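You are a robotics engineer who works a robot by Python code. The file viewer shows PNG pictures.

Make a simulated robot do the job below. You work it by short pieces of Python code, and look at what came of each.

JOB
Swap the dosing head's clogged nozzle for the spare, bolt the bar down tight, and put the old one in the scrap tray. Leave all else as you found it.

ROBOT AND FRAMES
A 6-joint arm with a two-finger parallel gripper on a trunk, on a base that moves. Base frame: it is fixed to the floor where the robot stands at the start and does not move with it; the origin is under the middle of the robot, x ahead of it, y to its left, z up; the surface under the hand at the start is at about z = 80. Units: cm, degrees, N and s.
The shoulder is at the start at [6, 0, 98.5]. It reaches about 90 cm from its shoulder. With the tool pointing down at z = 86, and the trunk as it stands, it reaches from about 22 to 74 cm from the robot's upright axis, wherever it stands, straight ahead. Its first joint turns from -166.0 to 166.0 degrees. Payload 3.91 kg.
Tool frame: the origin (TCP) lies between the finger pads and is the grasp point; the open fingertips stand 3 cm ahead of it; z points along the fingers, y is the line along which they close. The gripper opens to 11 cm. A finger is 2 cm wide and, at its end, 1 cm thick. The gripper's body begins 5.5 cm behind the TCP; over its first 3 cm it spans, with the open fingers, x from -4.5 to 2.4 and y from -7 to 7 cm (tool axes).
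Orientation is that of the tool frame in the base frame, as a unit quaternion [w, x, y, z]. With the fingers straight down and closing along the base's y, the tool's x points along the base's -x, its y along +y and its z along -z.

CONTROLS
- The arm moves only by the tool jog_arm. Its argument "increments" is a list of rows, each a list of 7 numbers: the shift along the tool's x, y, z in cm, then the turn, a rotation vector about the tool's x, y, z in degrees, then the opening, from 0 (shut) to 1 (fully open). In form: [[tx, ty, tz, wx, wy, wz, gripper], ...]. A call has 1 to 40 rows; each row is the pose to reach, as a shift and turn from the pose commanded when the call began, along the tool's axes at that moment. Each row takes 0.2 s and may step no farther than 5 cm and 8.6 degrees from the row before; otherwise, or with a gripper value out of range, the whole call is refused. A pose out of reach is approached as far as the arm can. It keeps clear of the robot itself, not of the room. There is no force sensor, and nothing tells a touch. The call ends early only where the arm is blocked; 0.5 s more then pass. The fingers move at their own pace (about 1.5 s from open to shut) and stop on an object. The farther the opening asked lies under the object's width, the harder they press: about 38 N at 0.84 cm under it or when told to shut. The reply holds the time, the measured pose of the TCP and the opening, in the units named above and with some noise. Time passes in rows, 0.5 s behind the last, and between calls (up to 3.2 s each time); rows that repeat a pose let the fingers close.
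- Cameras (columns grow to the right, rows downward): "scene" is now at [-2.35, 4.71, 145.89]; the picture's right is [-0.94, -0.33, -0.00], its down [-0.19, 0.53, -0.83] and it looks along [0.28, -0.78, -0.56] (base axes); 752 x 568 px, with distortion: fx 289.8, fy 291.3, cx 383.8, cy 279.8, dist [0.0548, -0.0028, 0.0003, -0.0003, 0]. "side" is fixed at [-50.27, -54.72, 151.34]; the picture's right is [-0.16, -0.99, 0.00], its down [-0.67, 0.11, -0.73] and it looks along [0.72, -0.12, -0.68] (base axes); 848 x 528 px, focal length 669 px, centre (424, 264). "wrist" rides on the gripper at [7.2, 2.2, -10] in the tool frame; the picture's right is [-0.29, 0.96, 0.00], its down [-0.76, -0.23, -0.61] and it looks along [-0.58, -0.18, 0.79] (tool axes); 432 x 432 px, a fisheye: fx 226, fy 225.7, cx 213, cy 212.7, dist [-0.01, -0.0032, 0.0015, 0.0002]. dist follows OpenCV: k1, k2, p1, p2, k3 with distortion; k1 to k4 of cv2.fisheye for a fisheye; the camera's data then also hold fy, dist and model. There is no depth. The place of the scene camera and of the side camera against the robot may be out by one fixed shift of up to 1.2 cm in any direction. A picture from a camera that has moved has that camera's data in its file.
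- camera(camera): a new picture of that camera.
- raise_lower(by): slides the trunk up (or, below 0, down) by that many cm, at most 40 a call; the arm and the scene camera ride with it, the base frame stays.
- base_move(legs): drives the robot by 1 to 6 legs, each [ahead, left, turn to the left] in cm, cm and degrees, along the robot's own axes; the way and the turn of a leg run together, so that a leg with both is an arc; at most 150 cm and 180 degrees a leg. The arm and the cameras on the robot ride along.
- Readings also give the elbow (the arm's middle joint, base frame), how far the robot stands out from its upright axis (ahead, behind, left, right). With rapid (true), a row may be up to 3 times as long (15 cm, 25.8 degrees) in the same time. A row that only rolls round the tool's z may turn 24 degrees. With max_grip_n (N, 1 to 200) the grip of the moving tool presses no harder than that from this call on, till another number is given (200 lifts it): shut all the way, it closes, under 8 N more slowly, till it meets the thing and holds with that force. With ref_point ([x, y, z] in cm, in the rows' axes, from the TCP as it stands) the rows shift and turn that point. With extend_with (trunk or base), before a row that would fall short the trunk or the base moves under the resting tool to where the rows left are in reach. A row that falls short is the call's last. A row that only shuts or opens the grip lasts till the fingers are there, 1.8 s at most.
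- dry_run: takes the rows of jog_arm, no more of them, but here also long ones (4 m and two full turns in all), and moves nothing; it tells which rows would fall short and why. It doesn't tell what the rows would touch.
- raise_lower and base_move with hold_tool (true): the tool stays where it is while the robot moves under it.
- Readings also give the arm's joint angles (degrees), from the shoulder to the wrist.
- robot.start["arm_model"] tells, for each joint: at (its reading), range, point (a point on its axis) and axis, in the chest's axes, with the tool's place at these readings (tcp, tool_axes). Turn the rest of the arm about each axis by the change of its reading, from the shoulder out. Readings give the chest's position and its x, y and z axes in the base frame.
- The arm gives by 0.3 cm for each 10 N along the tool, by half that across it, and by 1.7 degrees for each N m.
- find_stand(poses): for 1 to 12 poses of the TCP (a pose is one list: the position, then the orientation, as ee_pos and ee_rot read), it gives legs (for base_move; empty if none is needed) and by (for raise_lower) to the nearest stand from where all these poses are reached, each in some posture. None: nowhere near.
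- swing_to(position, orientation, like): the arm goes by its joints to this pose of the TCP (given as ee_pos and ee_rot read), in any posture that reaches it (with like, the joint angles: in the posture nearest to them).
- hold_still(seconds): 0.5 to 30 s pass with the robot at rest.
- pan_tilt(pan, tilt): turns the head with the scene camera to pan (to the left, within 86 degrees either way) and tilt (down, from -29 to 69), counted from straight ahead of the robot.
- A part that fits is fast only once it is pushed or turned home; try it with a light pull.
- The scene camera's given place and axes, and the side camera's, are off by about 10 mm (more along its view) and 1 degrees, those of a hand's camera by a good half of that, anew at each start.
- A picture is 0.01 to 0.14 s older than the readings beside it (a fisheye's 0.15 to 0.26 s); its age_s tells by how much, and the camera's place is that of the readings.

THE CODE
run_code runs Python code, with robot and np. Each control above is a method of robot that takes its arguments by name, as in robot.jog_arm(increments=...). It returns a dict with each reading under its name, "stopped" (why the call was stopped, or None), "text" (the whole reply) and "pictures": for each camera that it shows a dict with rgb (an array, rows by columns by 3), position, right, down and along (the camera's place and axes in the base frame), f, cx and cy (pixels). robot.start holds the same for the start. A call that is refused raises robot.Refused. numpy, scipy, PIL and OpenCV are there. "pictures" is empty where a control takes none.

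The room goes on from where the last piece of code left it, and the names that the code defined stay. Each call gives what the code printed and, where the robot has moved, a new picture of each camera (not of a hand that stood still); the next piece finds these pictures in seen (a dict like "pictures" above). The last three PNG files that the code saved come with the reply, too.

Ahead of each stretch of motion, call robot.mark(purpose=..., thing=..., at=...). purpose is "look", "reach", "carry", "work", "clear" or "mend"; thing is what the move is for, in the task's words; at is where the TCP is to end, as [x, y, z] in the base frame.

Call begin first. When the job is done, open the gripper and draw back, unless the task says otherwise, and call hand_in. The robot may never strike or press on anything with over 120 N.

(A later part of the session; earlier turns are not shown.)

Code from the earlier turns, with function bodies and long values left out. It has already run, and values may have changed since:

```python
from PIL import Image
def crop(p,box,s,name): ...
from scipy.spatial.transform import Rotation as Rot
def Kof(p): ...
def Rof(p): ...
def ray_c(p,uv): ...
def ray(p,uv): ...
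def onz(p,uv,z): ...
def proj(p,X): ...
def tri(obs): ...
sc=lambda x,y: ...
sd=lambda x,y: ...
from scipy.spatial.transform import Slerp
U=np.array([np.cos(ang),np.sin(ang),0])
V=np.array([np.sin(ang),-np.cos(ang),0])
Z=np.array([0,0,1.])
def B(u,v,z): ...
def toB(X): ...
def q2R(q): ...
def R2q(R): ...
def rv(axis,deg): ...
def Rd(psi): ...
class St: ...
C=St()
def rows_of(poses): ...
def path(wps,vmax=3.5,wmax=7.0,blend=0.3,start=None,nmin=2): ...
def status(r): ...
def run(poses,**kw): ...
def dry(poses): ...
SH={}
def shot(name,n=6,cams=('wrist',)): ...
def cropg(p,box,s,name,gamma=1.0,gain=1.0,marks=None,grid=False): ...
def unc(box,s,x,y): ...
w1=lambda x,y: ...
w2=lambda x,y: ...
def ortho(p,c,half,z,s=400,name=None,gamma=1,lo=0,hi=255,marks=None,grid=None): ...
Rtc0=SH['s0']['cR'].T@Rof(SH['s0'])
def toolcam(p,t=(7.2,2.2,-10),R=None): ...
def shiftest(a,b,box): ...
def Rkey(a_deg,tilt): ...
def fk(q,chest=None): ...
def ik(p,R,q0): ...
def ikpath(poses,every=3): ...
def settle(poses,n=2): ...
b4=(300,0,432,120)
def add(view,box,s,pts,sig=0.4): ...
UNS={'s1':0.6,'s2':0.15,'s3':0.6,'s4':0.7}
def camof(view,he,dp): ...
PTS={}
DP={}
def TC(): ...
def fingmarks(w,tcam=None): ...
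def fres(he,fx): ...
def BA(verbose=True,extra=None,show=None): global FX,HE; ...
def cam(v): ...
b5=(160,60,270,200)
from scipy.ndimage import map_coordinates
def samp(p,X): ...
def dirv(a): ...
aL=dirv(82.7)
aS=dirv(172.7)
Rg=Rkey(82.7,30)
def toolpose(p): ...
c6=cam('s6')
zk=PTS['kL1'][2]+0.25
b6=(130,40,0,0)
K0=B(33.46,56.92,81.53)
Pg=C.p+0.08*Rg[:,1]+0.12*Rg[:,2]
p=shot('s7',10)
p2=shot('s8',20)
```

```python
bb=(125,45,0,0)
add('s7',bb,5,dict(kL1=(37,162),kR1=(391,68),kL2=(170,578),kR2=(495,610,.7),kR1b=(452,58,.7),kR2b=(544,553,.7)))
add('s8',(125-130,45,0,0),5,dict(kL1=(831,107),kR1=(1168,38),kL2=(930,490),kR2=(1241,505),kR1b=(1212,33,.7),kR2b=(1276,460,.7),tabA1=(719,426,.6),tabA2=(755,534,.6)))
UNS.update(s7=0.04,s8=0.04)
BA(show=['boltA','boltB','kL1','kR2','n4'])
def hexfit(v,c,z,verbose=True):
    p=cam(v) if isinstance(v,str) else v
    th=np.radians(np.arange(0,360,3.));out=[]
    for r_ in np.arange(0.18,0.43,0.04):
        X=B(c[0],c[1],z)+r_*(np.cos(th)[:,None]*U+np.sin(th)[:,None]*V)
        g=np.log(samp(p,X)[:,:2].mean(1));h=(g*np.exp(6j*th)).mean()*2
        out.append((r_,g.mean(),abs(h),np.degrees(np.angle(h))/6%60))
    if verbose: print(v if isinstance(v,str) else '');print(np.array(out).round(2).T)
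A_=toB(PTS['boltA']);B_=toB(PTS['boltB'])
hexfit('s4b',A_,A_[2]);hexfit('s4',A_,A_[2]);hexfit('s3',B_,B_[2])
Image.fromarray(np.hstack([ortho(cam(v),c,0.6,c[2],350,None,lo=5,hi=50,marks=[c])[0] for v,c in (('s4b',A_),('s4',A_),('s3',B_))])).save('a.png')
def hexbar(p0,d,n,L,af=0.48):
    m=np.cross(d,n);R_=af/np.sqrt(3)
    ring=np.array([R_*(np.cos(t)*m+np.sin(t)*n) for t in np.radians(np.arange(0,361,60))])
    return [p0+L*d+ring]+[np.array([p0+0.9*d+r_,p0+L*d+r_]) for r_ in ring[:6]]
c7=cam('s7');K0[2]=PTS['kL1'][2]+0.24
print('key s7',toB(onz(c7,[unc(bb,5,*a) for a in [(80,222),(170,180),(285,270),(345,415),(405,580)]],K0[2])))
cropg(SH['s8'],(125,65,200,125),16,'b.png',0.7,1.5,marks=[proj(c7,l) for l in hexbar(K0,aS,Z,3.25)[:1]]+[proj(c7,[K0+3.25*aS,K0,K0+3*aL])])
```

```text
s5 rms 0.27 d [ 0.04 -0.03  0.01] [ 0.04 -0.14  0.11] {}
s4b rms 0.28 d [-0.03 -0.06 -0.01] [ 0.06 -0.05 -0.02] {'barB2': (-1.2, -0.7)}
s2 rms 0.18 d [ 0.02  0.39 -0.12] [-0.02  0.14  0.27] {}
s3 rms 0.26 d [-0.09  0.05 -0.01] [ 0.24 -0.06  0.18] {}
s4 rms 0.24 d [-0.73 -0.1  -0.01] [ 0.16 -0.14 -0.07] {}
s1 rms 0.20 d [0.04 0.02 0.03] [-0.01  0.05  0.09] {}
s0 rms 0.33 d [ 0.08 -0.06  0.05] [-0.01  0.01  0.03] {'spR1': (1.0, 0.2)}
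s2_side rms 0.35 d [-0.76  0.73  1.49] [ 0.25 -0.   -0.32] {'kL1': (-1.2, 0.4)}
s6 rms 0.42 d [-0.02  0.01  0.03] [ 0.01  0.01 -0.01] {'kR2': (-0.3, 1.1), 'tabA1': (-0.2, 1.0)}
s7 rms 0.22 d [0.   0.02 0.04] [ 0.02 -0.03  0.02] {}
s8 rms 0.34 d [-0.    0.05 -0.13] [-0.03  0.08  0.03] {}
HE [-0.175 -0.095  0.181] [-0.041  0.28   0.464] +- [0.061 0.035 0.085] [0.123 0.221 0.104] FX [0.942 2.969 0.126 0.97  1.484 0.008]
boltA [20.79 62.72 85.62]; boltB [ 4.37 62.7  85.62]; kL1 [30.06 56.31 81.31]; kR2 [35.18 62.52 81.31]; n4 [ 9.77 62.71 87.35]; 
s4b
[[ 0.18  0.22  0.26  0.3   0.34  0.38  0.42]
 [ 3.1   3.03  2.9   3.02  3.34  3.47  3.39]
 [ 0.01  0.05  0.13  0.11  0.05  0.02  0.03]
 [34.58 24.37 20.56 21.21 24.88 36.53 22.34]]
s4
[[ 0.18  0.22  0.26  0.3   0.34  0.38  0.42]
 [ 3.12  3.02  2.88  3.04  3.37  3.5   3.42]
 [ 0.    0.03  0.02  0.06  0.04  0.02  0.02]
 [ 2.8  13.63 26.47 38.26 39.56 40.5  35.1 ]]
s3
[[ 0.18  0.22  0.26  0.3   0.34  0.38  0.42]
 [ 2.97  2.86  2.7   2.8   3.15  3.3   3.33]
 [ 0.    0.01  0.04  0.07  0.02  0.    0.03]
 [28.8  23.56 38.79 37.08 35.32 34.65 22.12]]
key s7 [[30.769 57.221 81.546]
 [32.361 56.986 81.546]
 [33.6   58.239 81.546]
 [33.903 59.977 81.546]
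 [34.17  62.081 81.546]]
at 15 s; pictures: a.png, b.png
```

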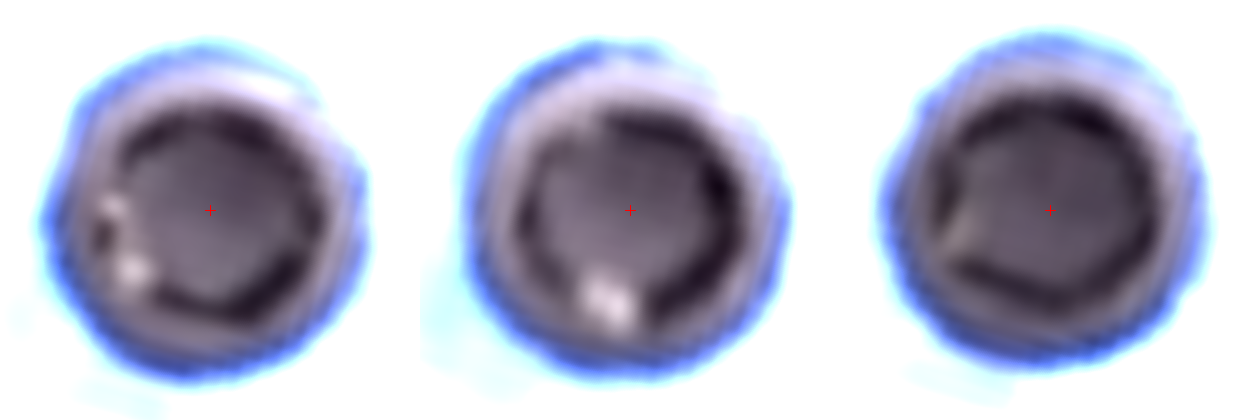

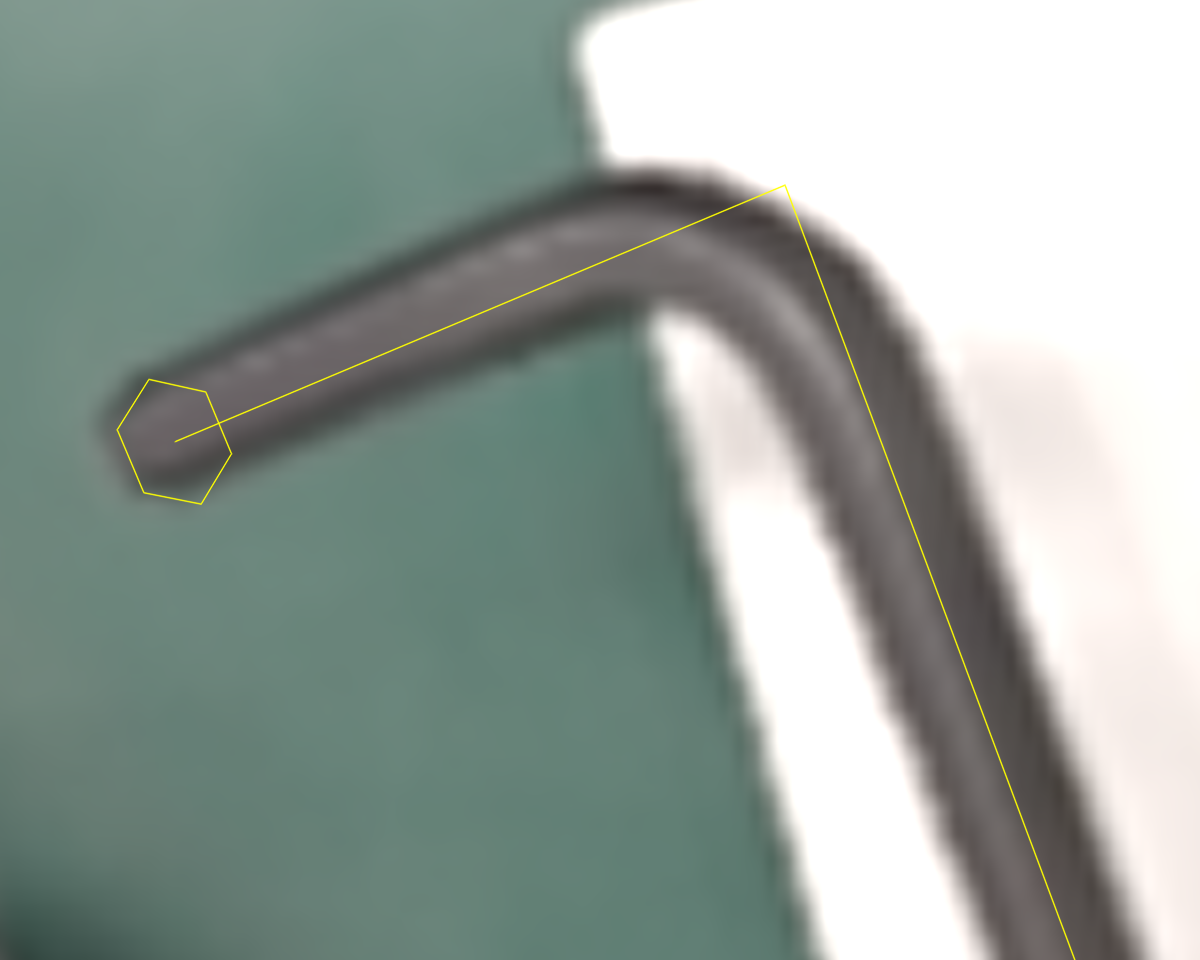

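```python
def edgecenter(p,c,d,half=0.45):
    """centre offset of a dark bar across direction d, in the plane z=const"""
    n=np.cross(Z,d);t=np.linspace(-half,half,91)
    g=np.mean([samp(p,c+k*d+t[:,None]*n)[:,1] for k in np.linspace(-.2,.2,5)],0);gr=np.gradient(np.sqrt(g))
    i0=np.argmin(gr[:45]);i1=45+np.argmax(gr[45:]);return c+n*(t[i0]+t[i1])/2,t[i1]-t[i0]
c78=dict(c7);c78['f32']=SH['s8']['f32']
for nm,pp in (('s7',c7),('s8',c78)):
    Lp=np.array([edgecenter(pp,K0+s_*aL,aL)[0] for s_ in (1.4,2,2.6,3.2,3.8,5.2)]);Sp=np.array([edgecenter(pp,K0+s_*aS,aS)[0] for s_ in (1.2,1.6,2,2.4,2.8)])
    print(nm,((Lp-K0)@aS).round(3),((Sp-K0)@aL).round(3))
t=np.linspace(2.9,4.0,23);print(samp(c78,K0-0.04*aL+t[:,None]*aS+0.24*Z)[:,1].round(0),t)
```

```text
s7 [0.04  0.035 0.04  0.045 0.045 0.06 ] [-0.02  -0.025 -0.025 -0.025 -0.035]
s8 [0.035 0.04  0.04  0.045 0.055 0.055] [-0.025 -0.03  -0.04  -0.04  -0.04 ]
[44. 44. 44. 44. 44. 43. 43. 44. 49. 58. 65. 68. 69. 69. 68. 68. 68. 68. 68. 68. 69. 69. 68.] [2.9  2.95 3.   3.05 3.1  3.15 3.2  3.25 3.3  3.35 3.4  3.45 3.5  3.55 3.6  3.65 3.7  3.75 3.8  3.85 3.9  3.95 4.  ]
at 15 s; pictures: none, as the robot has not moved
```

```python
aL1=dirv(83.05);aS1=dirv(173.05);K1=K0+0.03*aS-0.02*aL
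tipW=K1+3.30*aS1
KEY=St();KEY.tip=c7['Rt'].T@(tipW-c7['pt']);KEY.a=c7['Rt'].T@aL1;KEY.s=c7['Rt'].T@aS1
print(KEY.tip,KEY.a,KEY.s)
def keypose(tip,a,g=0.0):
    Mw=np.c_[dirv(a),-Z,np.cross(dirv(a),-Z)];Mt=np.c_[KEY.a,KEY.s,np.cross(KEY.a,KEY.s)]
    R=Mw@Mt.T;return (np.array(tip)-R@KEY.tip,R,g)
BA_,BB_=PTS['boltA'].copy(),PTS['boltB'].copy()
hv=keypose(BA_+1.2*Z,252)
Rm=Slerp([0,1],Rot.from_matrix([C.R@rv([0,0,1],-88),hv[1]@rv([0,0,1],82)]))(0.5).as_matrix()
pl=path([(B(34,62,91),C.R@rv([0,0,1],-15),0),(B(27,58,94.5),Rm,0),(hv[0]+2*Z,hv[1],0),(hv[0],hv[1],0,1.0)],wmax=8.0)
Q=ikpath(pl,4)
for p_,R_,g in pl[::2]: print(toB(p_+R_@KEY.tip).round(1),end=' ')
Q=ikpath([keypose(BA_,a) for a in np.arange(312,185,-10)]+[keypose(BB_,a) for a in np.arange(323,195,-10)],1)
```

```text
[ 7.104 -2.844  4.001] [-1.    -0.006  0.003] [ 0.006 -0.866  0.5  ]
0 [35.1 63.3 87.7] [ 16.  56.  57. -25.  85.  35.] 0.0
4 [32.3 61.  91.9] [ 16.  49.  63. -27.  89.   4.] 0.0
8 [29.6 59.5 93.2] [ 15.  46.  69. -32.  90. -26.] 0.0
12 [26.9 58.  94.4] [ 14.  42.  77. -38.  88. -54.] 0.0
16 [24.7 57.1 94.1] [ 14.  42.  80. -42.  90. -83.] 0.0
20 [22.5 56.2 93.7] [  14.   42.   86.  -47.   89. -110.] 0.0
24 [20.6 55.4 92.8] [  13.   41.   92.  -52.   85. -132.] 0.0
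26 [20.5 55.4 91.3] [  13.   42.   93.  -52.   84. -131.] 0.0
min [  13.   40.   57.  -52.   84. -132.] max [ 16.  56.  93. -25.  90.  35.] maxstep [0. 4. 3. 2. 1. 8.]
[29.4 57.1 85.9] [26.5 56.9 90.4] [24.3 57.8 92.2] [22.5 58.9 93.8] [21.2 60.3 95.1] [20.4 61.6 96. ] [20.1 62.9 96.5] [20.2 63.8 95.8] [20.3 64.5 94.7] [20.6 64.7 93.3] [20.8 64.4 91.8] [20.9 63.6 90.1] [20.8 62.7 88.3] [20.8 62.7 86.8] 0 [27.  58.8 90.1] [  24.   67.   45.  -18.  126. -110.] 0.0
1 [26.3 57.8 90.1] [  22.   63.   53.  -24.  119. -115.] 0.0
2 [25.3 56.9 90.1] [  19.   59.   61.  -30.  113. -120.] 0.0
3 [24.3 56.2 90.1] [  17.   55.   69.  -35.  106. -124.] 0.0
4 [23.1 55.7 90.1] [  15.   51.   77.  -40.   98. -126.] 0.0
5 [21.8 55.4 90.1] [  14.   48.   85.  -46.   91. -128.] 0.0
6 [20.5 55.4 90.1] [  13.   44.   93.  -53.   83. -129.] 0.0
7 [19.3 55.5 90.1] [  13.   40.  100.  -60.   75. -130.] 0.0
8 [18.  55.9 90.1] [  15.   37.  107.  -69.   68. -129.] 0.0
9 [16.9 56.5 90.1] [  17.   34.  114.  -80.   60. -128.] 0.0
10 [15.9 57.2 90.1] [  21.   32.  119.  -94.   53. -125.] 0.0
11 [15.  58.2 90.1] [  26.   30.  123. -111.   46. -120.] 0.0
12 [14.3 59.3 90.1] [  33.   29.  126. -131.   41. -112.] 0.0
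13 [11.3 60.1 90.1] [  42.   61.   57.  -23.  118. -114.] 0.0
14 [10.7 58.9 90.1] [  39.   57.   65.  -28.  111. -118.] 0.0
15 [ 9.9 57.9 90.1] [  37.   54.   72.  -34.  105. -122.] 0.0
16 [ 9.  57.  90.1] [  35.   50.   80.  -39.   98. -124.] 0.0
17 [ 8.  56.3 90.1] [  34.   46.   88.  -45.   90. -126.] 0.0
18 [ 6.8 55.7 90.1] [  33.   43.   95.  -52.   83. -128.] 0.0
19 [ 5.5 55.4 90.1] [  33.   39.  103.  -59.   76. -128.] 0.0
20 [ 4.3 55.3 90.1] [  34.   36.  110.  -68.   68. -128.] 0.0
21 [ 3.  55.5 90.1] [  36.   33.  116.  -79.   61. -126.] 0.0
22 [ 1.7 55.8 90.1] [  40.   30.  122.  -93.   54. -123.] 0.0
23 [ 0.6 56.4 90.1] [  45.   29.  126. -110.   48. -118.] 0.0
24 [-0.5 57.1 90.1] [  53.   27.  129. -131.   42. -111.] 0.0
25 [-1.3 58.1 90.1] [  61.   27.  129. -155.   38. -102.] 0.0
min [  13.   27.   45. -155.   38. -130.] max [  61.   67.  129.  -18.  126. -102.] maxstep [  9.  32.  69. 109.  77.  10.]
at 15 s; pictures: none, as the robot has not moved
```

```python
hv=keypose(BA_+0.8*Z,252)
pl=path([(B(33.5,62,90),C.R@rv([0,0,1],-15),0),(B(27,58,93),Rm,0),(hv[0]+1.5*Z,hv[1],0),(hv[0],hv[1],0,0.8)],wmax=8.0)
robot.mark(purpose='carry',thing='hex key',at=list(hv[0]))
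r=run(settle(pl,2))
p=shot('s9',20);shot('s9',10,('side',))
def circ(c,r_,n=32):
    th=np.linspace(0,2*np.pi,n+1);return np.array(c)+r_*(np.cos(th)[:,None]*U+np.sin(th)[:,None]*V)
def hexa(c,a,af=0.5):
    return np.array([np.array(c)+af/np.sqrt(3)*dirv(a+60*k) for k in range(7)])
def headmarks(c,bar=True):
    mk=[proj(c,circ(PTS[b],0.5)) for b in ('boltA','boltB')]+[proj(c,PTS[n])[0] for n in ('n1','n2','n3','n4','n5','barA1','barA2','barB1','barB2','bodA1','bodA2','bodB1','bodB2','tabA1','tabA2','tabB1','tabB2')]
    return mk
def keymarks(c):
    tcam=TC();m=np.cross(KEY.s,KEY.a)
    return [proj(tcam,hexbar(KEY.tip-3.3*KEY.s,KEY.s,m,3.3)[0]),proj(tcam,[KEY.tip,KEY.tip-3.3*KEY.s,KEY.tip-3.3*KEY.s+6*KEY.a])]
c9=cam('s9')
cropg(p,(20,0,240,200),5.5,'a.png',0.7,marks=headmarks(c9)+keymarks(c9))
cropg(SH['s9_side'],(200,120,320,220),9,'b.png',0.7)
```

```text
t 20.9 stop None | uvz [20.353 55.414 91.03 ] err [-0.193  0.053  0.101] rot err [ 0.07 -0.1   0.04] grip 0.39 q [13.4, 42.7, 0.0, 92.7, -52.5, 84.0, -130.6]
at 21 s; pictures: scene, wrist, side, a.png, b.png
```

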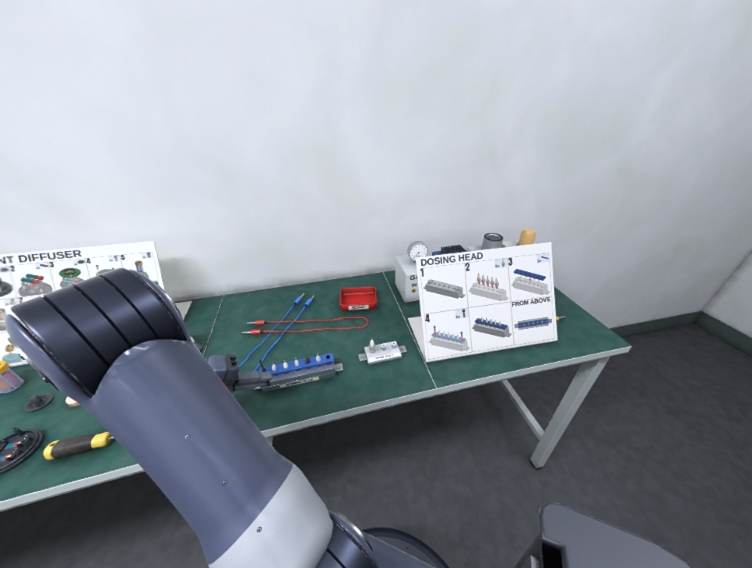

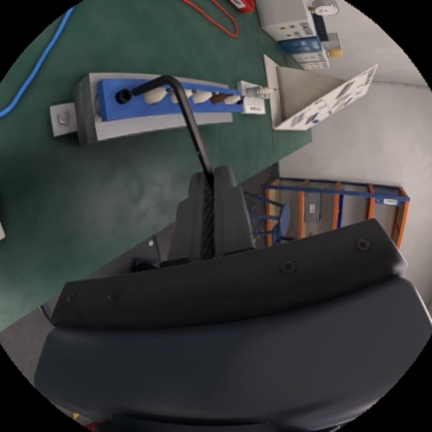

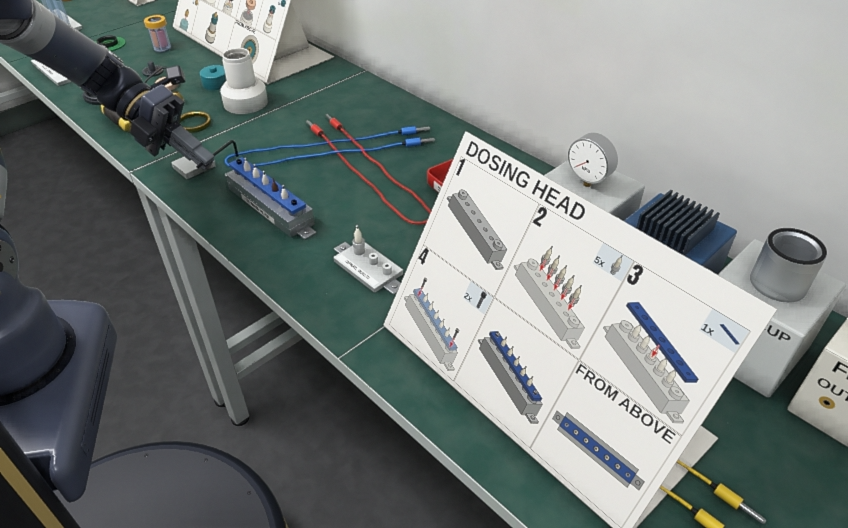

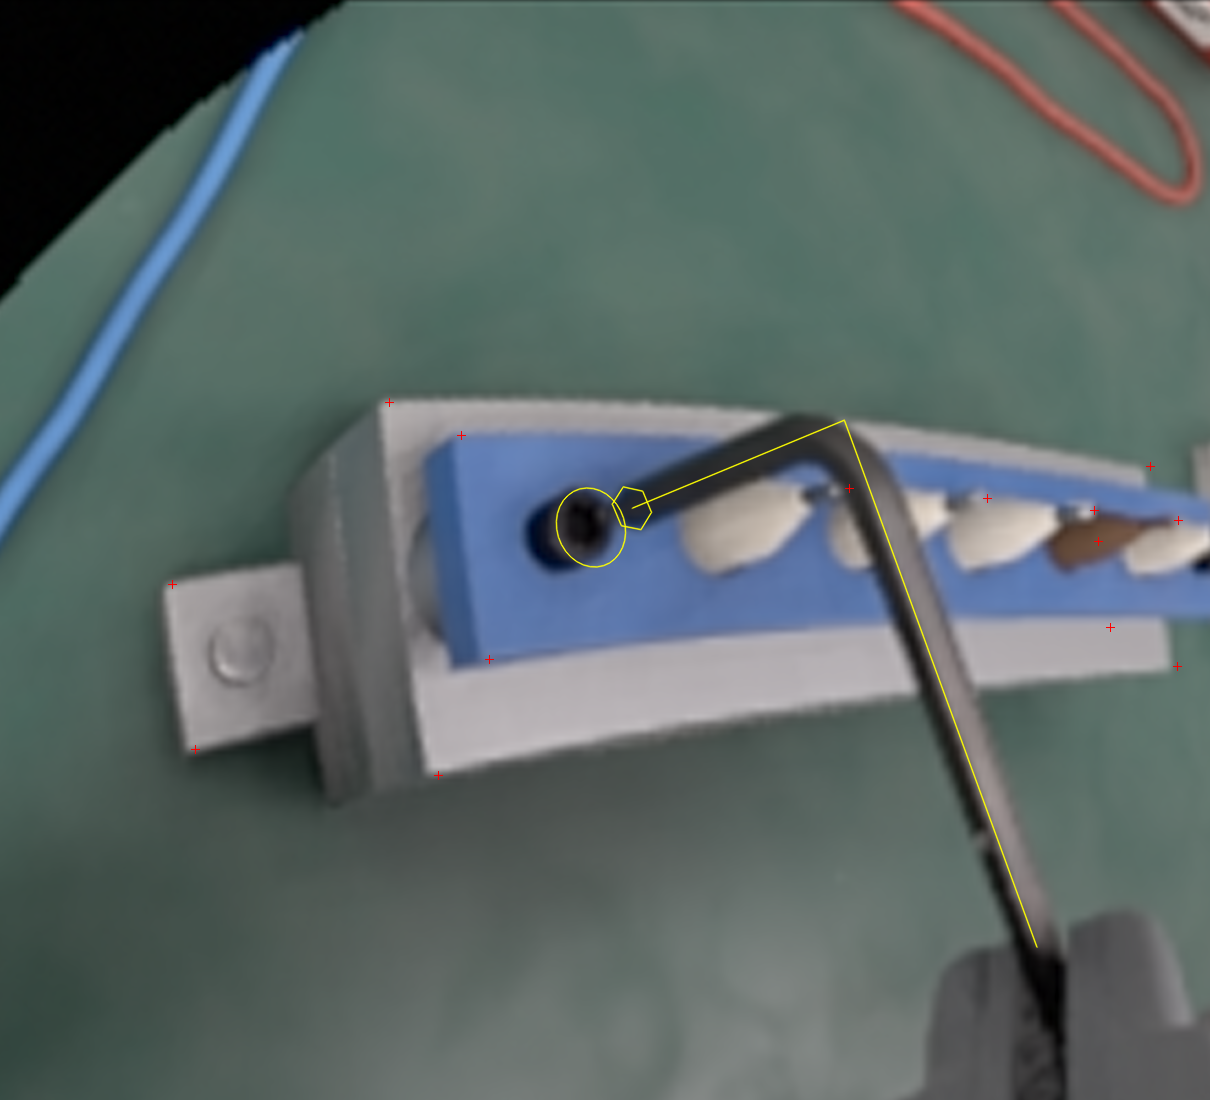

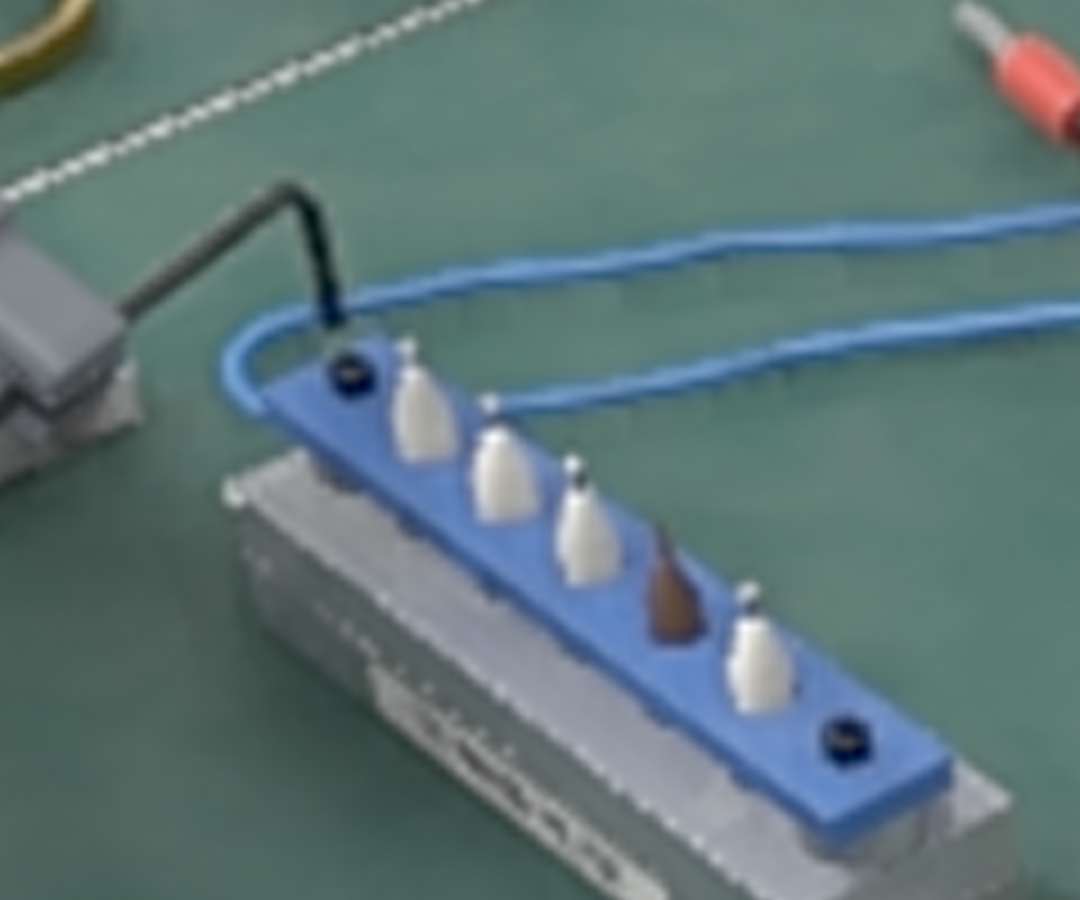

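```python
add('s9',(20,0,0,0),5.5,dict(tabA2=(163,586),tabA1=(187,755,.6),bodA2=(380,402),bodA1=(427,775),barA2=(453,436,.6),barA1=(479,661,.6),bodB2=(1145,469,.6),bodB1=(1171,668),n3=(1086,512,.6),n2=(979,500,.6),boltA=(583,526,.6)))
UNS.update(s9=0.04)
BA(show=['boltA','boltB','kL1','kR2','n4','barA1'])
def keyfit(v7,v8,K0,a0):
    c7=cam(v7);c=dict(c7);c['f32']=SH[v8]['f32']
    K=np.array(K0,float);K[2]=np.mean([PTS[n][2] for n in ('kL1','kR1','kL2','kR2')])+0.24
    for it in range(3):
        aL=dirv(a0);aS=dirv(a0+90);sl=np.array((1.4,2,2.6,3.2,3.8,5.2));ss=np.array((1.2,1.6,2,2.4,2.8))
        dl=(np.array([edgecenter(c,K+s_*aL,aL)[0] for s_ in sl])-K)@aS;ds=(np.array([edgecenter(c,K+s_*aS,aS)[0] for s_ in ss])-K)@aL
        A=np.r_[np.c_[np.ones(6),np.zeros(6),sl],np.c_[np.zeros(5),np.ones(5),-ss]];x=np.linalg.lstsq(A,np.r_[dl,ds],rcond=None)[0]
        K=K+x[0]*aS+x[1]*aL;a0+=np.degrees(x[2])
    aL=dirv(a0);aS=dirv(a0+90)
    t=np.linspace(2.9,3.8,91);g=samp(c,K+t[:,None]*aS+0.24*Z)[:,1];L=t[np.argmax(np.gradient(g))]
    print('key',toB(K),a0,'short',L)
    KEY.tip=c7['Rt'].T@(K+L*aS-c7['pt']);KEY.a=c7['Rt'].T@aL;KEY.s=c7['Rt'].T@aS;print(KEY.tip,KEY.a,KEY.s);return K,a0
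K1,a1=keyfit('s7','s8',K1,83)
c9=cam('s9');tw=c9['pt']+c9['Rt']@KEY.tip;print('tip-boltA',toB(tw-PTS['boltA']),'s',toB(c9['Rt']@KEY.s))
cs=dict(cam('s2_side'));cs['f32']=SH['s9_side']['f32']
sk=c9['Rt']@KEY.s;ak=c9['Rt']@KEY.a
cropg(cs,(215,135,255,172),24,'b.png',0.7,marks=[proj(cs,[tw,tw-3.3*sk,tw-3.3*sk+5*ak]),proj(cs,circ(PTS['boltA'],.5)),proj(cs,PTS['n1'])[0]])
cropg(c9,(105,70,185,115),14,'a.png',0.6,1.5,marks=headmarks(c9)+keymarks(c9))
```

```text
s5 rms 0.28 d [ 0.05 -0.02  0.01] [ 0.03 -0.13  0.11] {}
s4b rms 0.29 d [-0.02 -0.07 -0.01] [ 0.05 -0.06 -0.06] {'barB2': (-1.3, -0.7)}
s2 rms 0.18 d [ 0.06  0.36 -0.14] [-0.03  0.07  0.22] {}
s3 rms 0.27 d [-0.06  0.03 -0.03] [ 0.24 -0.12  0.13] {}
s4 rms 0.24 d [-0.73 -0.11 -0.02] [ 0.16 -0.16 -0.11] {}
s1 rms 0.20 d [0.08 0.02 0.02] [-0.01  0.03  0.08] {}
s0 rms 0.32 d [ 0.12 -0.06  0.07] [-0.01  0.02  0.04] {'spR1': (0.9, 0.2)}
s2_side rms 0.35 d [-0.63  0.76  1.33] [ 0.28  0.02 -0.37] {'kL1': (-1.2, 0.4)}
s6 rms 0.41 d [-0.01  0.01  0.02] [ 0.01  0.02 -0.01] {'kR2': (-0.2, 1.1)}
s7 rms 0.22 d [0.01 0.02 0.03] [ 0.02 -0.02  0.01] {}
s8 rms 0.34 d [-0.    0.05 -0.14] [-0.03  0.09  0.03] {}
s9 rms 0.20 d [-0.03  0.    0.02] [-0.01 -0.07  0.03] {}
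HE [-0.207 -0.112  0.246] [-0.106  0.33   0.461] +- [0.042 0.029 0.059] [0.099 0.146 0.097] FX [0.938 3.003 0.116 0.951 1.479 0.07 ]
barA1 [22.1  61.37 84.98]; boltA [20.8  62.73 85.57]; boltB [ 4.4  62.69 85.57]; kL1 [30.05 56.33 81.26]; kR2 [35.17 62.54 81.26]; n4 [ 9.79 62.71 87.28]; 
key [33.421 56.924 81.504] 83.05641430598214 short 3.3
[ 7.087 -2.838  4.042] [-1.    -0.006  0.003] [ 0.006 -0.866  0.5  ]
tip-boltA [-0.079 -0.012  0.85 ] s [-0.001  0.    -1.   ]
at 21 s; pictures: b.png, a.png
```

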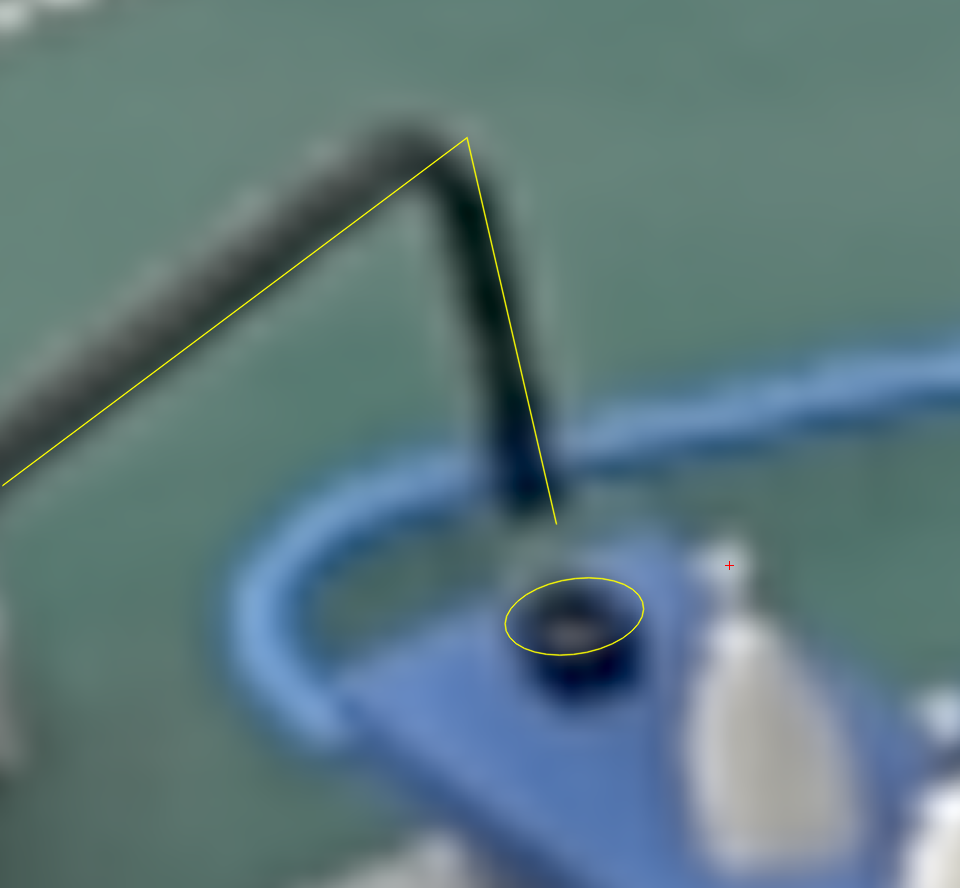

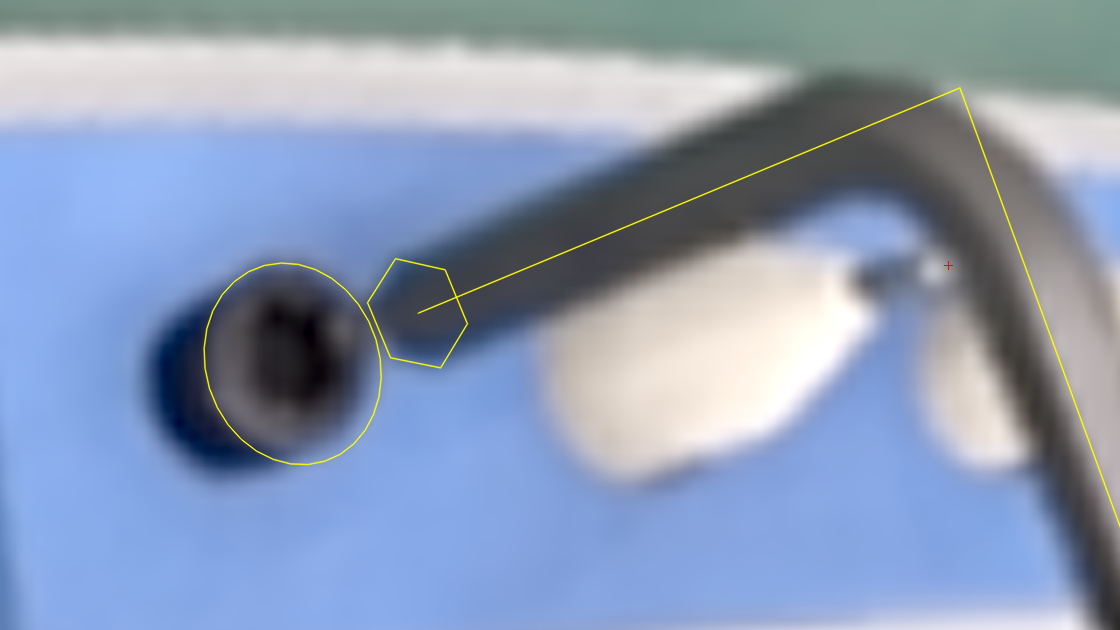

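```python
def lineoff(p,P0,P1,mode='dark',half=0.5,n=25,ch=None):
    """mean image offset (px, along normal) of a bar or edge from the projected line"""
    X=np.linspace(P0,P1,n);q=proj(p,X);d=np.gradient(q,axis=0);d/=np.linalg.norm(d,axis=1,keepdims=True);nn=np.c_[-d[:,1],d[:,0]]
    f=p['f']/np.linalg.norm(X.mean(0)-p['position']);H=max(3.0,half*f);t=np.arange(-H,H+.01,0.1)
    img=p['f32'].mean(2) if ch is None else ch(p['f32'])
    Q=q[:,None]+t[None,:,None]*nn[:,None];g=map_coordinates(img,[Q[...,1],Q[...,0]],order=3).mean(0);gr=np.gradient(g)
    if mode=='dark':
        m=len(t)//2;m=m-10+np.argmin(g[m-10:m+10]);a,b=t[np.argmin(gr[:m])],t[m+np.argmax(gr[m:])];return (a+b)/2,(b-a)/f,nn.mean(0)
    return t[np.argmax(np.abs(gr))],0,nn.mean(0)
cs['f32']=shot('s9',30,('side',))['f32']
kc=tw-3.3*sk
print('side short',lineoff(cs,tw-0.3*sk,tw-2.4*sk));print('side long',lineoff(cs,kc+1*ak,kc+4.5*ak))
P=PTS;blue=lambda a:a[...,2]-a[...,0]
print('side bar far edge',lineoff(cs,P['barA2']+0.35*(P['barB2']-P['barA2']),P['barA2']+0.9*(P['barB2']-P['barA2']),'edge',ch=blue))
print('side bar A end',lineoff(cs,P['barA1']+.1*V,P['barA2']-.1*V,'edge',ch=blue))
print('side bar near low edge',lineoff(cs,P['barA1']-0.6*Z,P['barA1']-0.6*Z-8*U,'edge',ch=blue))
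print('side bolt axis',lineoff(cs,P['boltA']-0.1*Z,P['boltA']-0.5*Z,'dark',half=0.9))
for v in ('s8','s9'):
    tcm=TC();tcm['f32']=SH[v]['f32'];kt=KEY.tip-3.3*KEY.s
    print(v,'short',lineoff(tcm,KEY.tip-0.3*KEY.s,KEY.tip-1.0*KEY.s),lineoff(tcm,KEY.tip-1.2*KEY.s,KEY.tip-2.2*KEY.s),'long',lineoff(tcm,kt+1*KEY.a,kt+2*KEY.a),lineoff(tcm,kt+3.2*KEY.a,kt+4*KEY.a))
for d in (U,V,Z): print(proj(cs,tw+0.1*d)-proj(cs,tw),proj(c9,tw+0.1*d)-proj(c9,tw))
```

```text
side short (np.float64(-0.6499999999999979), np.float64(0.4587268236591139), array([ 0.974, -0.225]))
side long (np.float64(1.0000000000000033), np.float64(0.46685879995549295), array([-0.6, -0.8]))
side bar far edge (np.float64(-0.5999999999999979), 0, array([-0.592,  0.806]))
side bar A end (np.float64(-0.699999999999998), 0, array([0.425, 0.905]))
side bar near low edge (np.float64(-0.09999999999999742), 0, array([-0.601,  0.799]))
side bolt axis (np.float64(-0.04945379003766526), np.float64(0.9650571389326819), array([-0.974,  0.225]))
s8 short (np.float64(-0.02926892575550344), np.float64(0.5326302496563112), array([0.406, 0.914])) (np.float64(0.06733721587153063), np.float64(0.5336392685439375), array([0.386, 0.923])) long (np.float64(-0.0691009181497444), np.float64(0.5537826640287515), array([-0.938,  0.346])) (np.float64(-0.036675361629072256), np.float64(0.5205577676842452), array([-0.94 ,  0.341]))
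s9 short (np.float64(0.0707310742444962), np.float64(0.5451627261188127), array([0.406, 0.914])) (np.float64(0.16733721587153028), np.float64(0.5454979189560251), array([0.386, 0.923])) long (np.float64(2.7308990818502457), np.float64(0.2357688569627358), array([-0.938,  0.346])) (np.float64(2.5633246383709185), np.float64(0.2150129910000143), array([-0.94 ,  0.341]))
[[-0.314 -0.229]] [[-1.277  0.039]]
[[ 0.488 -0.226]] [[-0.197 -1.489]]
[[-0.11  -0.479]] [[ 0.973 -0.446]]
at 21 s; pictures: none, as the robot has not moved
```

```python
rd=TC()['position']-KEY.tip;KEY.tip=KEY.tip+0.09*rd/np.linalg.norm(rd)
BA_=PTS['boltA']-DP['s9'][:3];BB_=PTS['boltB']-DP['s9'][:3]
ps=keypose(BA_-0.18*Z,252)
robot.mark(purpose='work',thing='bolt, with the hex key',at=list(ps[0]))
r=run(settle(path([(*keypose(BA_+0.25*Z,252),0.5),(*ps,0.2)]),2))
def look(name,box=(105,60,215,175),s=9,n=20,fn='a.png',g=0.6,gain=1.4):
    p=shot(name,n);c=cam(name);cropg(c,box,s,fn,g,gain,marks=headmarks(c)+keymarks(c))
    pf,Rf=fk(C.last['joint angles']);print('fk-cmd',toB(pf-C.p).round(2),np.degrees(toB(Rot.from_matrix(Rf@C.R.T).as_rotvec())).round(2));return c
pf,Rf=fk(SH['s9']['q']);print('s9 fk-cmd',toB(pf-SH['s9']['cp']).round(2),np.degrees(toB(Rot.from_matrix(Rf@SH['s9']['cR'].T).as_rotvec())).round(2))
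c=look('s10')
```

```text
t 22.4 stop None | uvz [20.492 55.582 89.95 ] err [-0.076  0.189  0.118] rot err [-0.31 -0.09 -0.08] grip 0.42 q [13.4, 44.2, 0.0, 92.6, -52.7, 83.3, -129.0]
s9 fk-cmd [-0.03 -0.04  0.21] [ 0.09 -0.16 -0.02]
fk-cmd [-0.02 -0.    0.24] [-0.33 -0.19 -0.28]
at 22 s; pictures: scene, wrist, side, a.png
```

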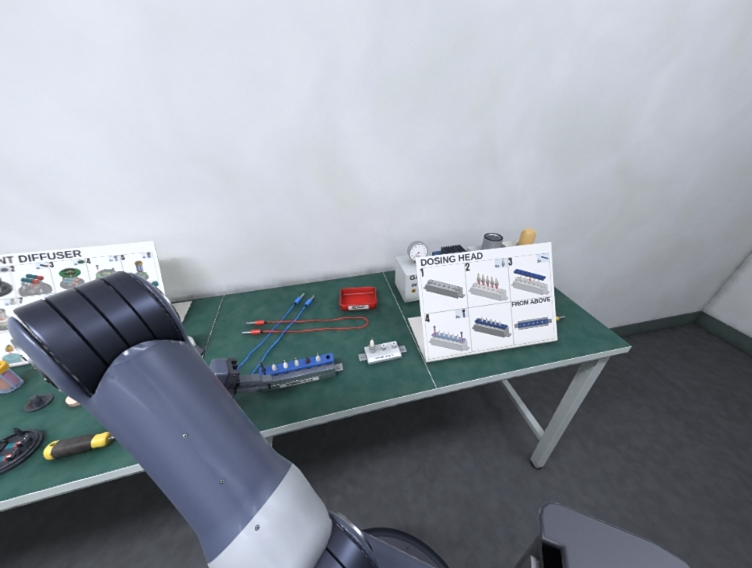

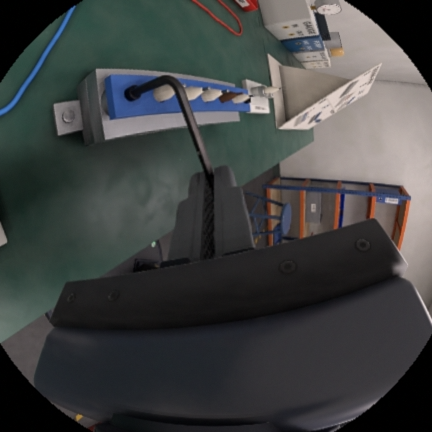

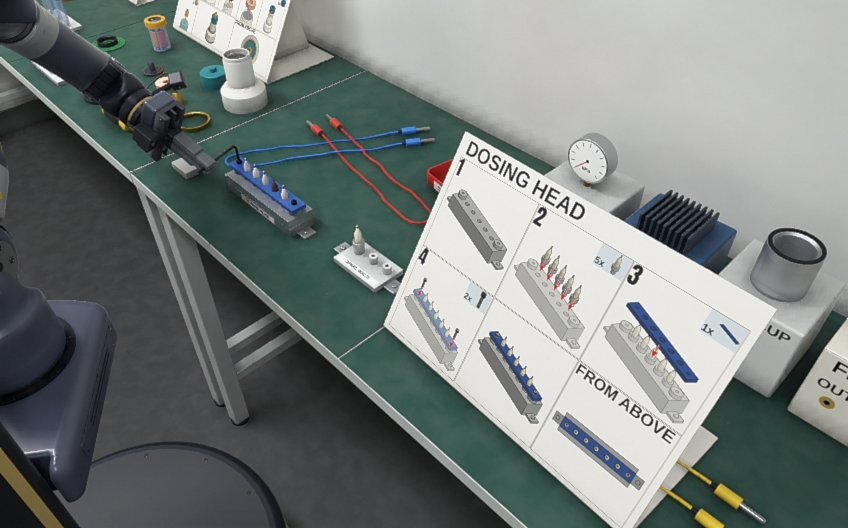

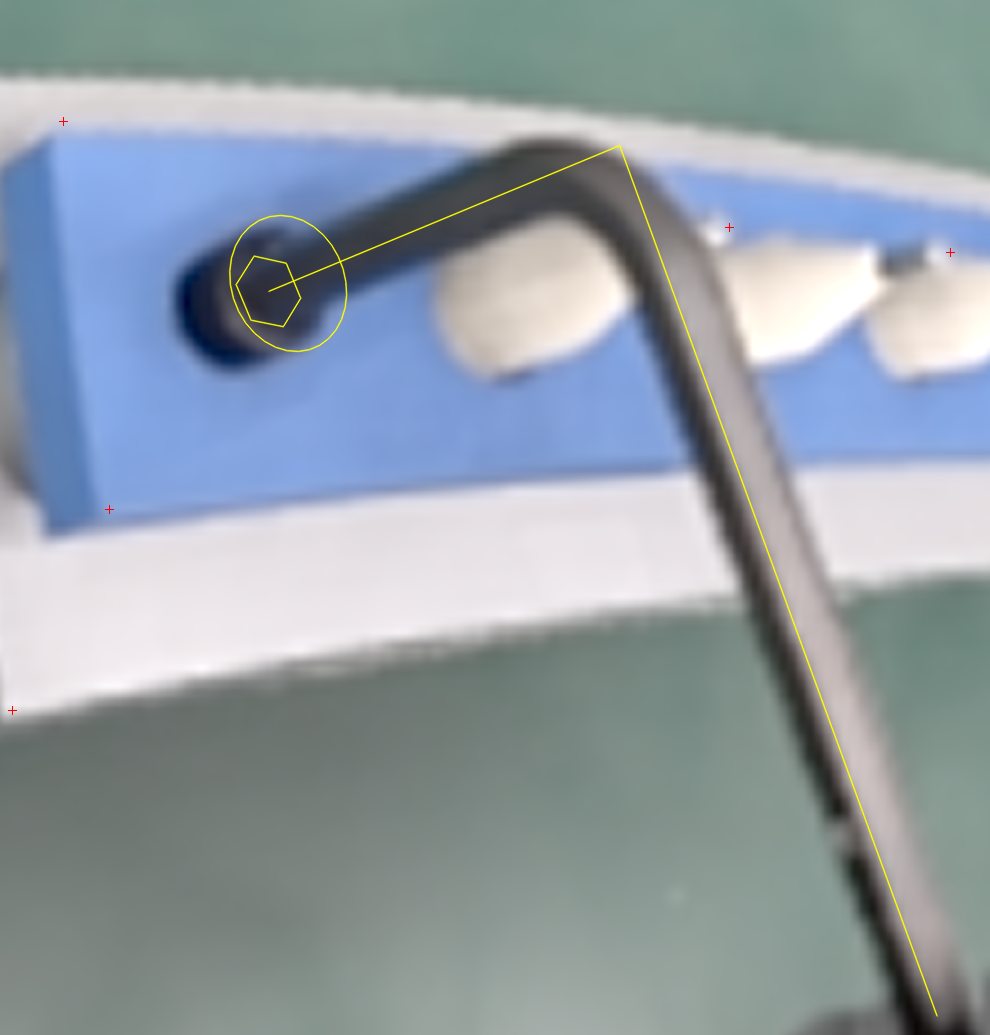

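```python
def tipnow():
    pf,Rf=fk(C.last['joint angles'])
    e=np.degrees(toB(Rot.from_matrix(Rf@C.R.T).as_rotvec()));d=toB(pf+Rf@KEY.tip-(C.p+C.R@KEY.tip))
    print('   fk tip-cmd',d.round(2),'rot',e.round(2));return d,e
def arc(c,a0,a1,step=3.0,dz0=0,dz1=None):
    n=max(1,int(np.ceil(abs(a1-a0)/step)));dz1=dz0 if dz1 is None else dz1
    return [keypose(c+(dz0+(dz1-dz0)*k/n)*Z,a0+(a1-a0)*k/n) for k in range(1,n+1)]
tipnow()
pf,Rf=fk(SH['s9']['q']);print('free',toB(pf+Rf@KEY.tip-SH['s9']['cp']-SH['s9']['cR']@KEY.tip))
r=run(settle(arc(BA_,252,261,2.5,-0.18),1));tipnow()
c=look('s11')
```

```text
fk tip-cmd [-0.07  0.03  0.29] rot [-0.33 -0.19 -0.28]
free [-0.049 -0.049  0.199]
t 23.6 stop None | uvz [21.618 55.604 89.92 ] err [-0.101  0.161  0.088] rot err [-0.29 -0.43 -0.09] grip 0.42 q [13.9, 47.5, 0.0, 85.8, -47.0, 90.1, -127.9]
   fk tip-cmd [-0.02 -0.01  0.24] rot [-0.32 -0.37 -0.02]
fk-cmd [ 0.02 -0.03  0.19] [-0.32 -0.37 -0.02]
at 24 s; pictures: scene, wrist, side, a.png
```

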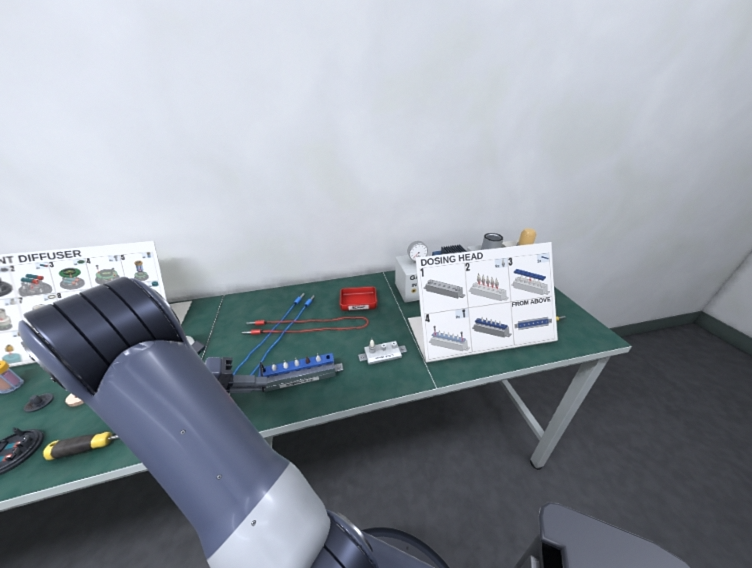

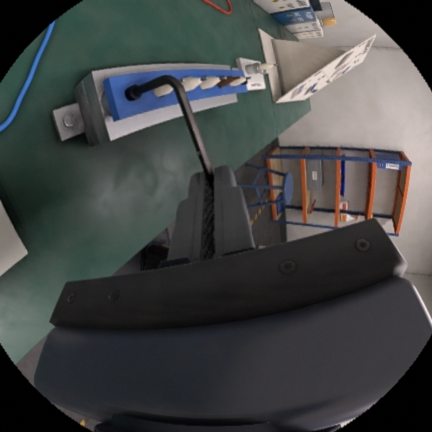

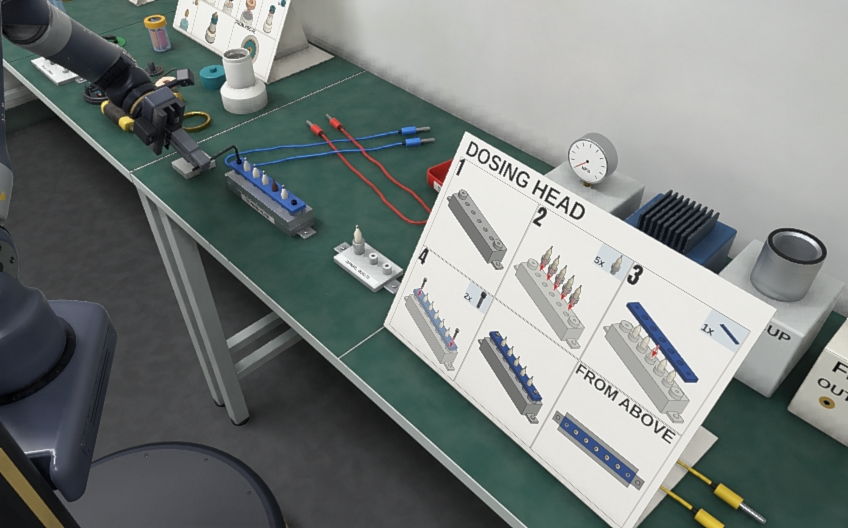

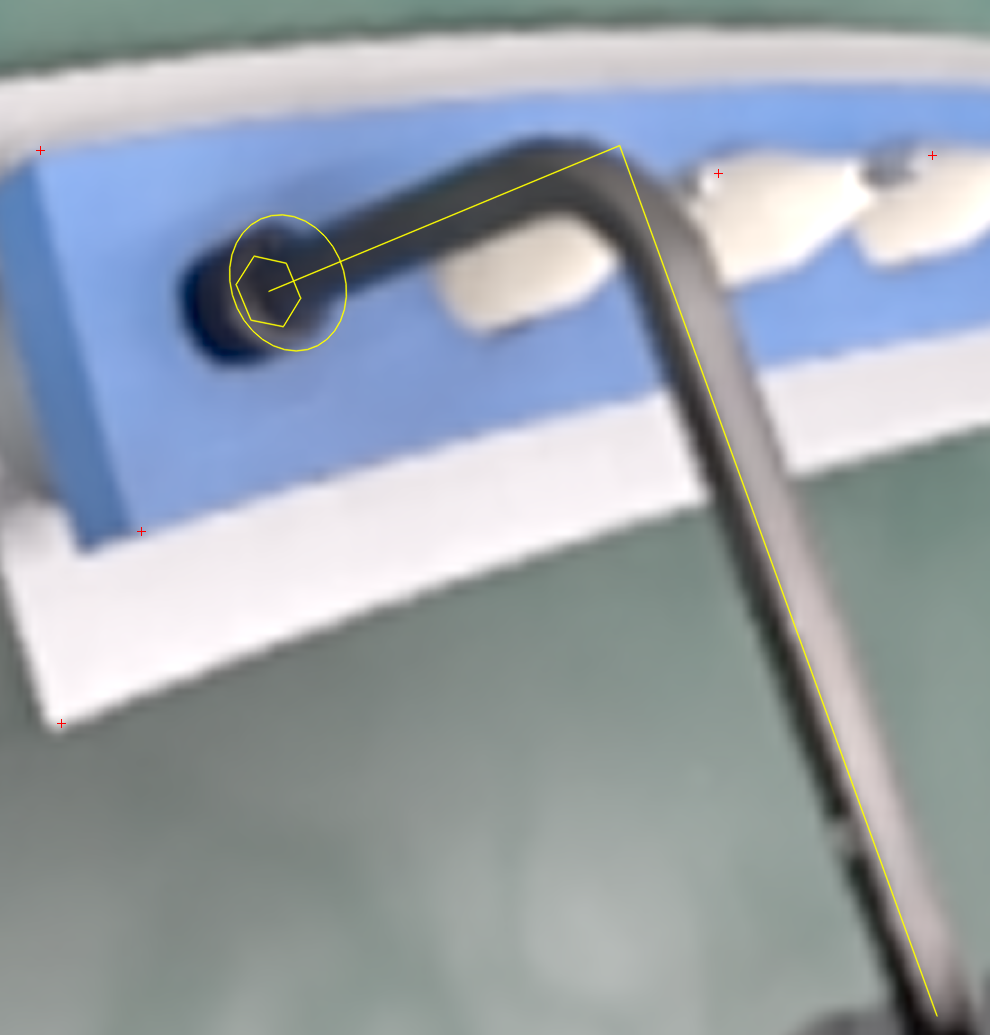

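```python
r=run(settle(arc(BA_,261,241,2.5,-0.18),1));tipnow()
c=look('s12')
```

```text
t 25.6 stop None | uvz [18.959 55.73  89.87 ] err [-0.214  0.152  0.038] rot err [ 0.2   0.12 -0.08] grip 0.42 q [13.6, 40.1, 0.0, 100.8, -60.7, 74.6, -130.0]
   fk tip-cmd [-0.03  0.02  0.24] rot [ 0.13  0.11 -0.18]
fk-cmd [-0.01  0.03  0.25] [ 0.13  0.11 -0.18]
at 26 s; pictures: scene, wrist, side, a.png
```

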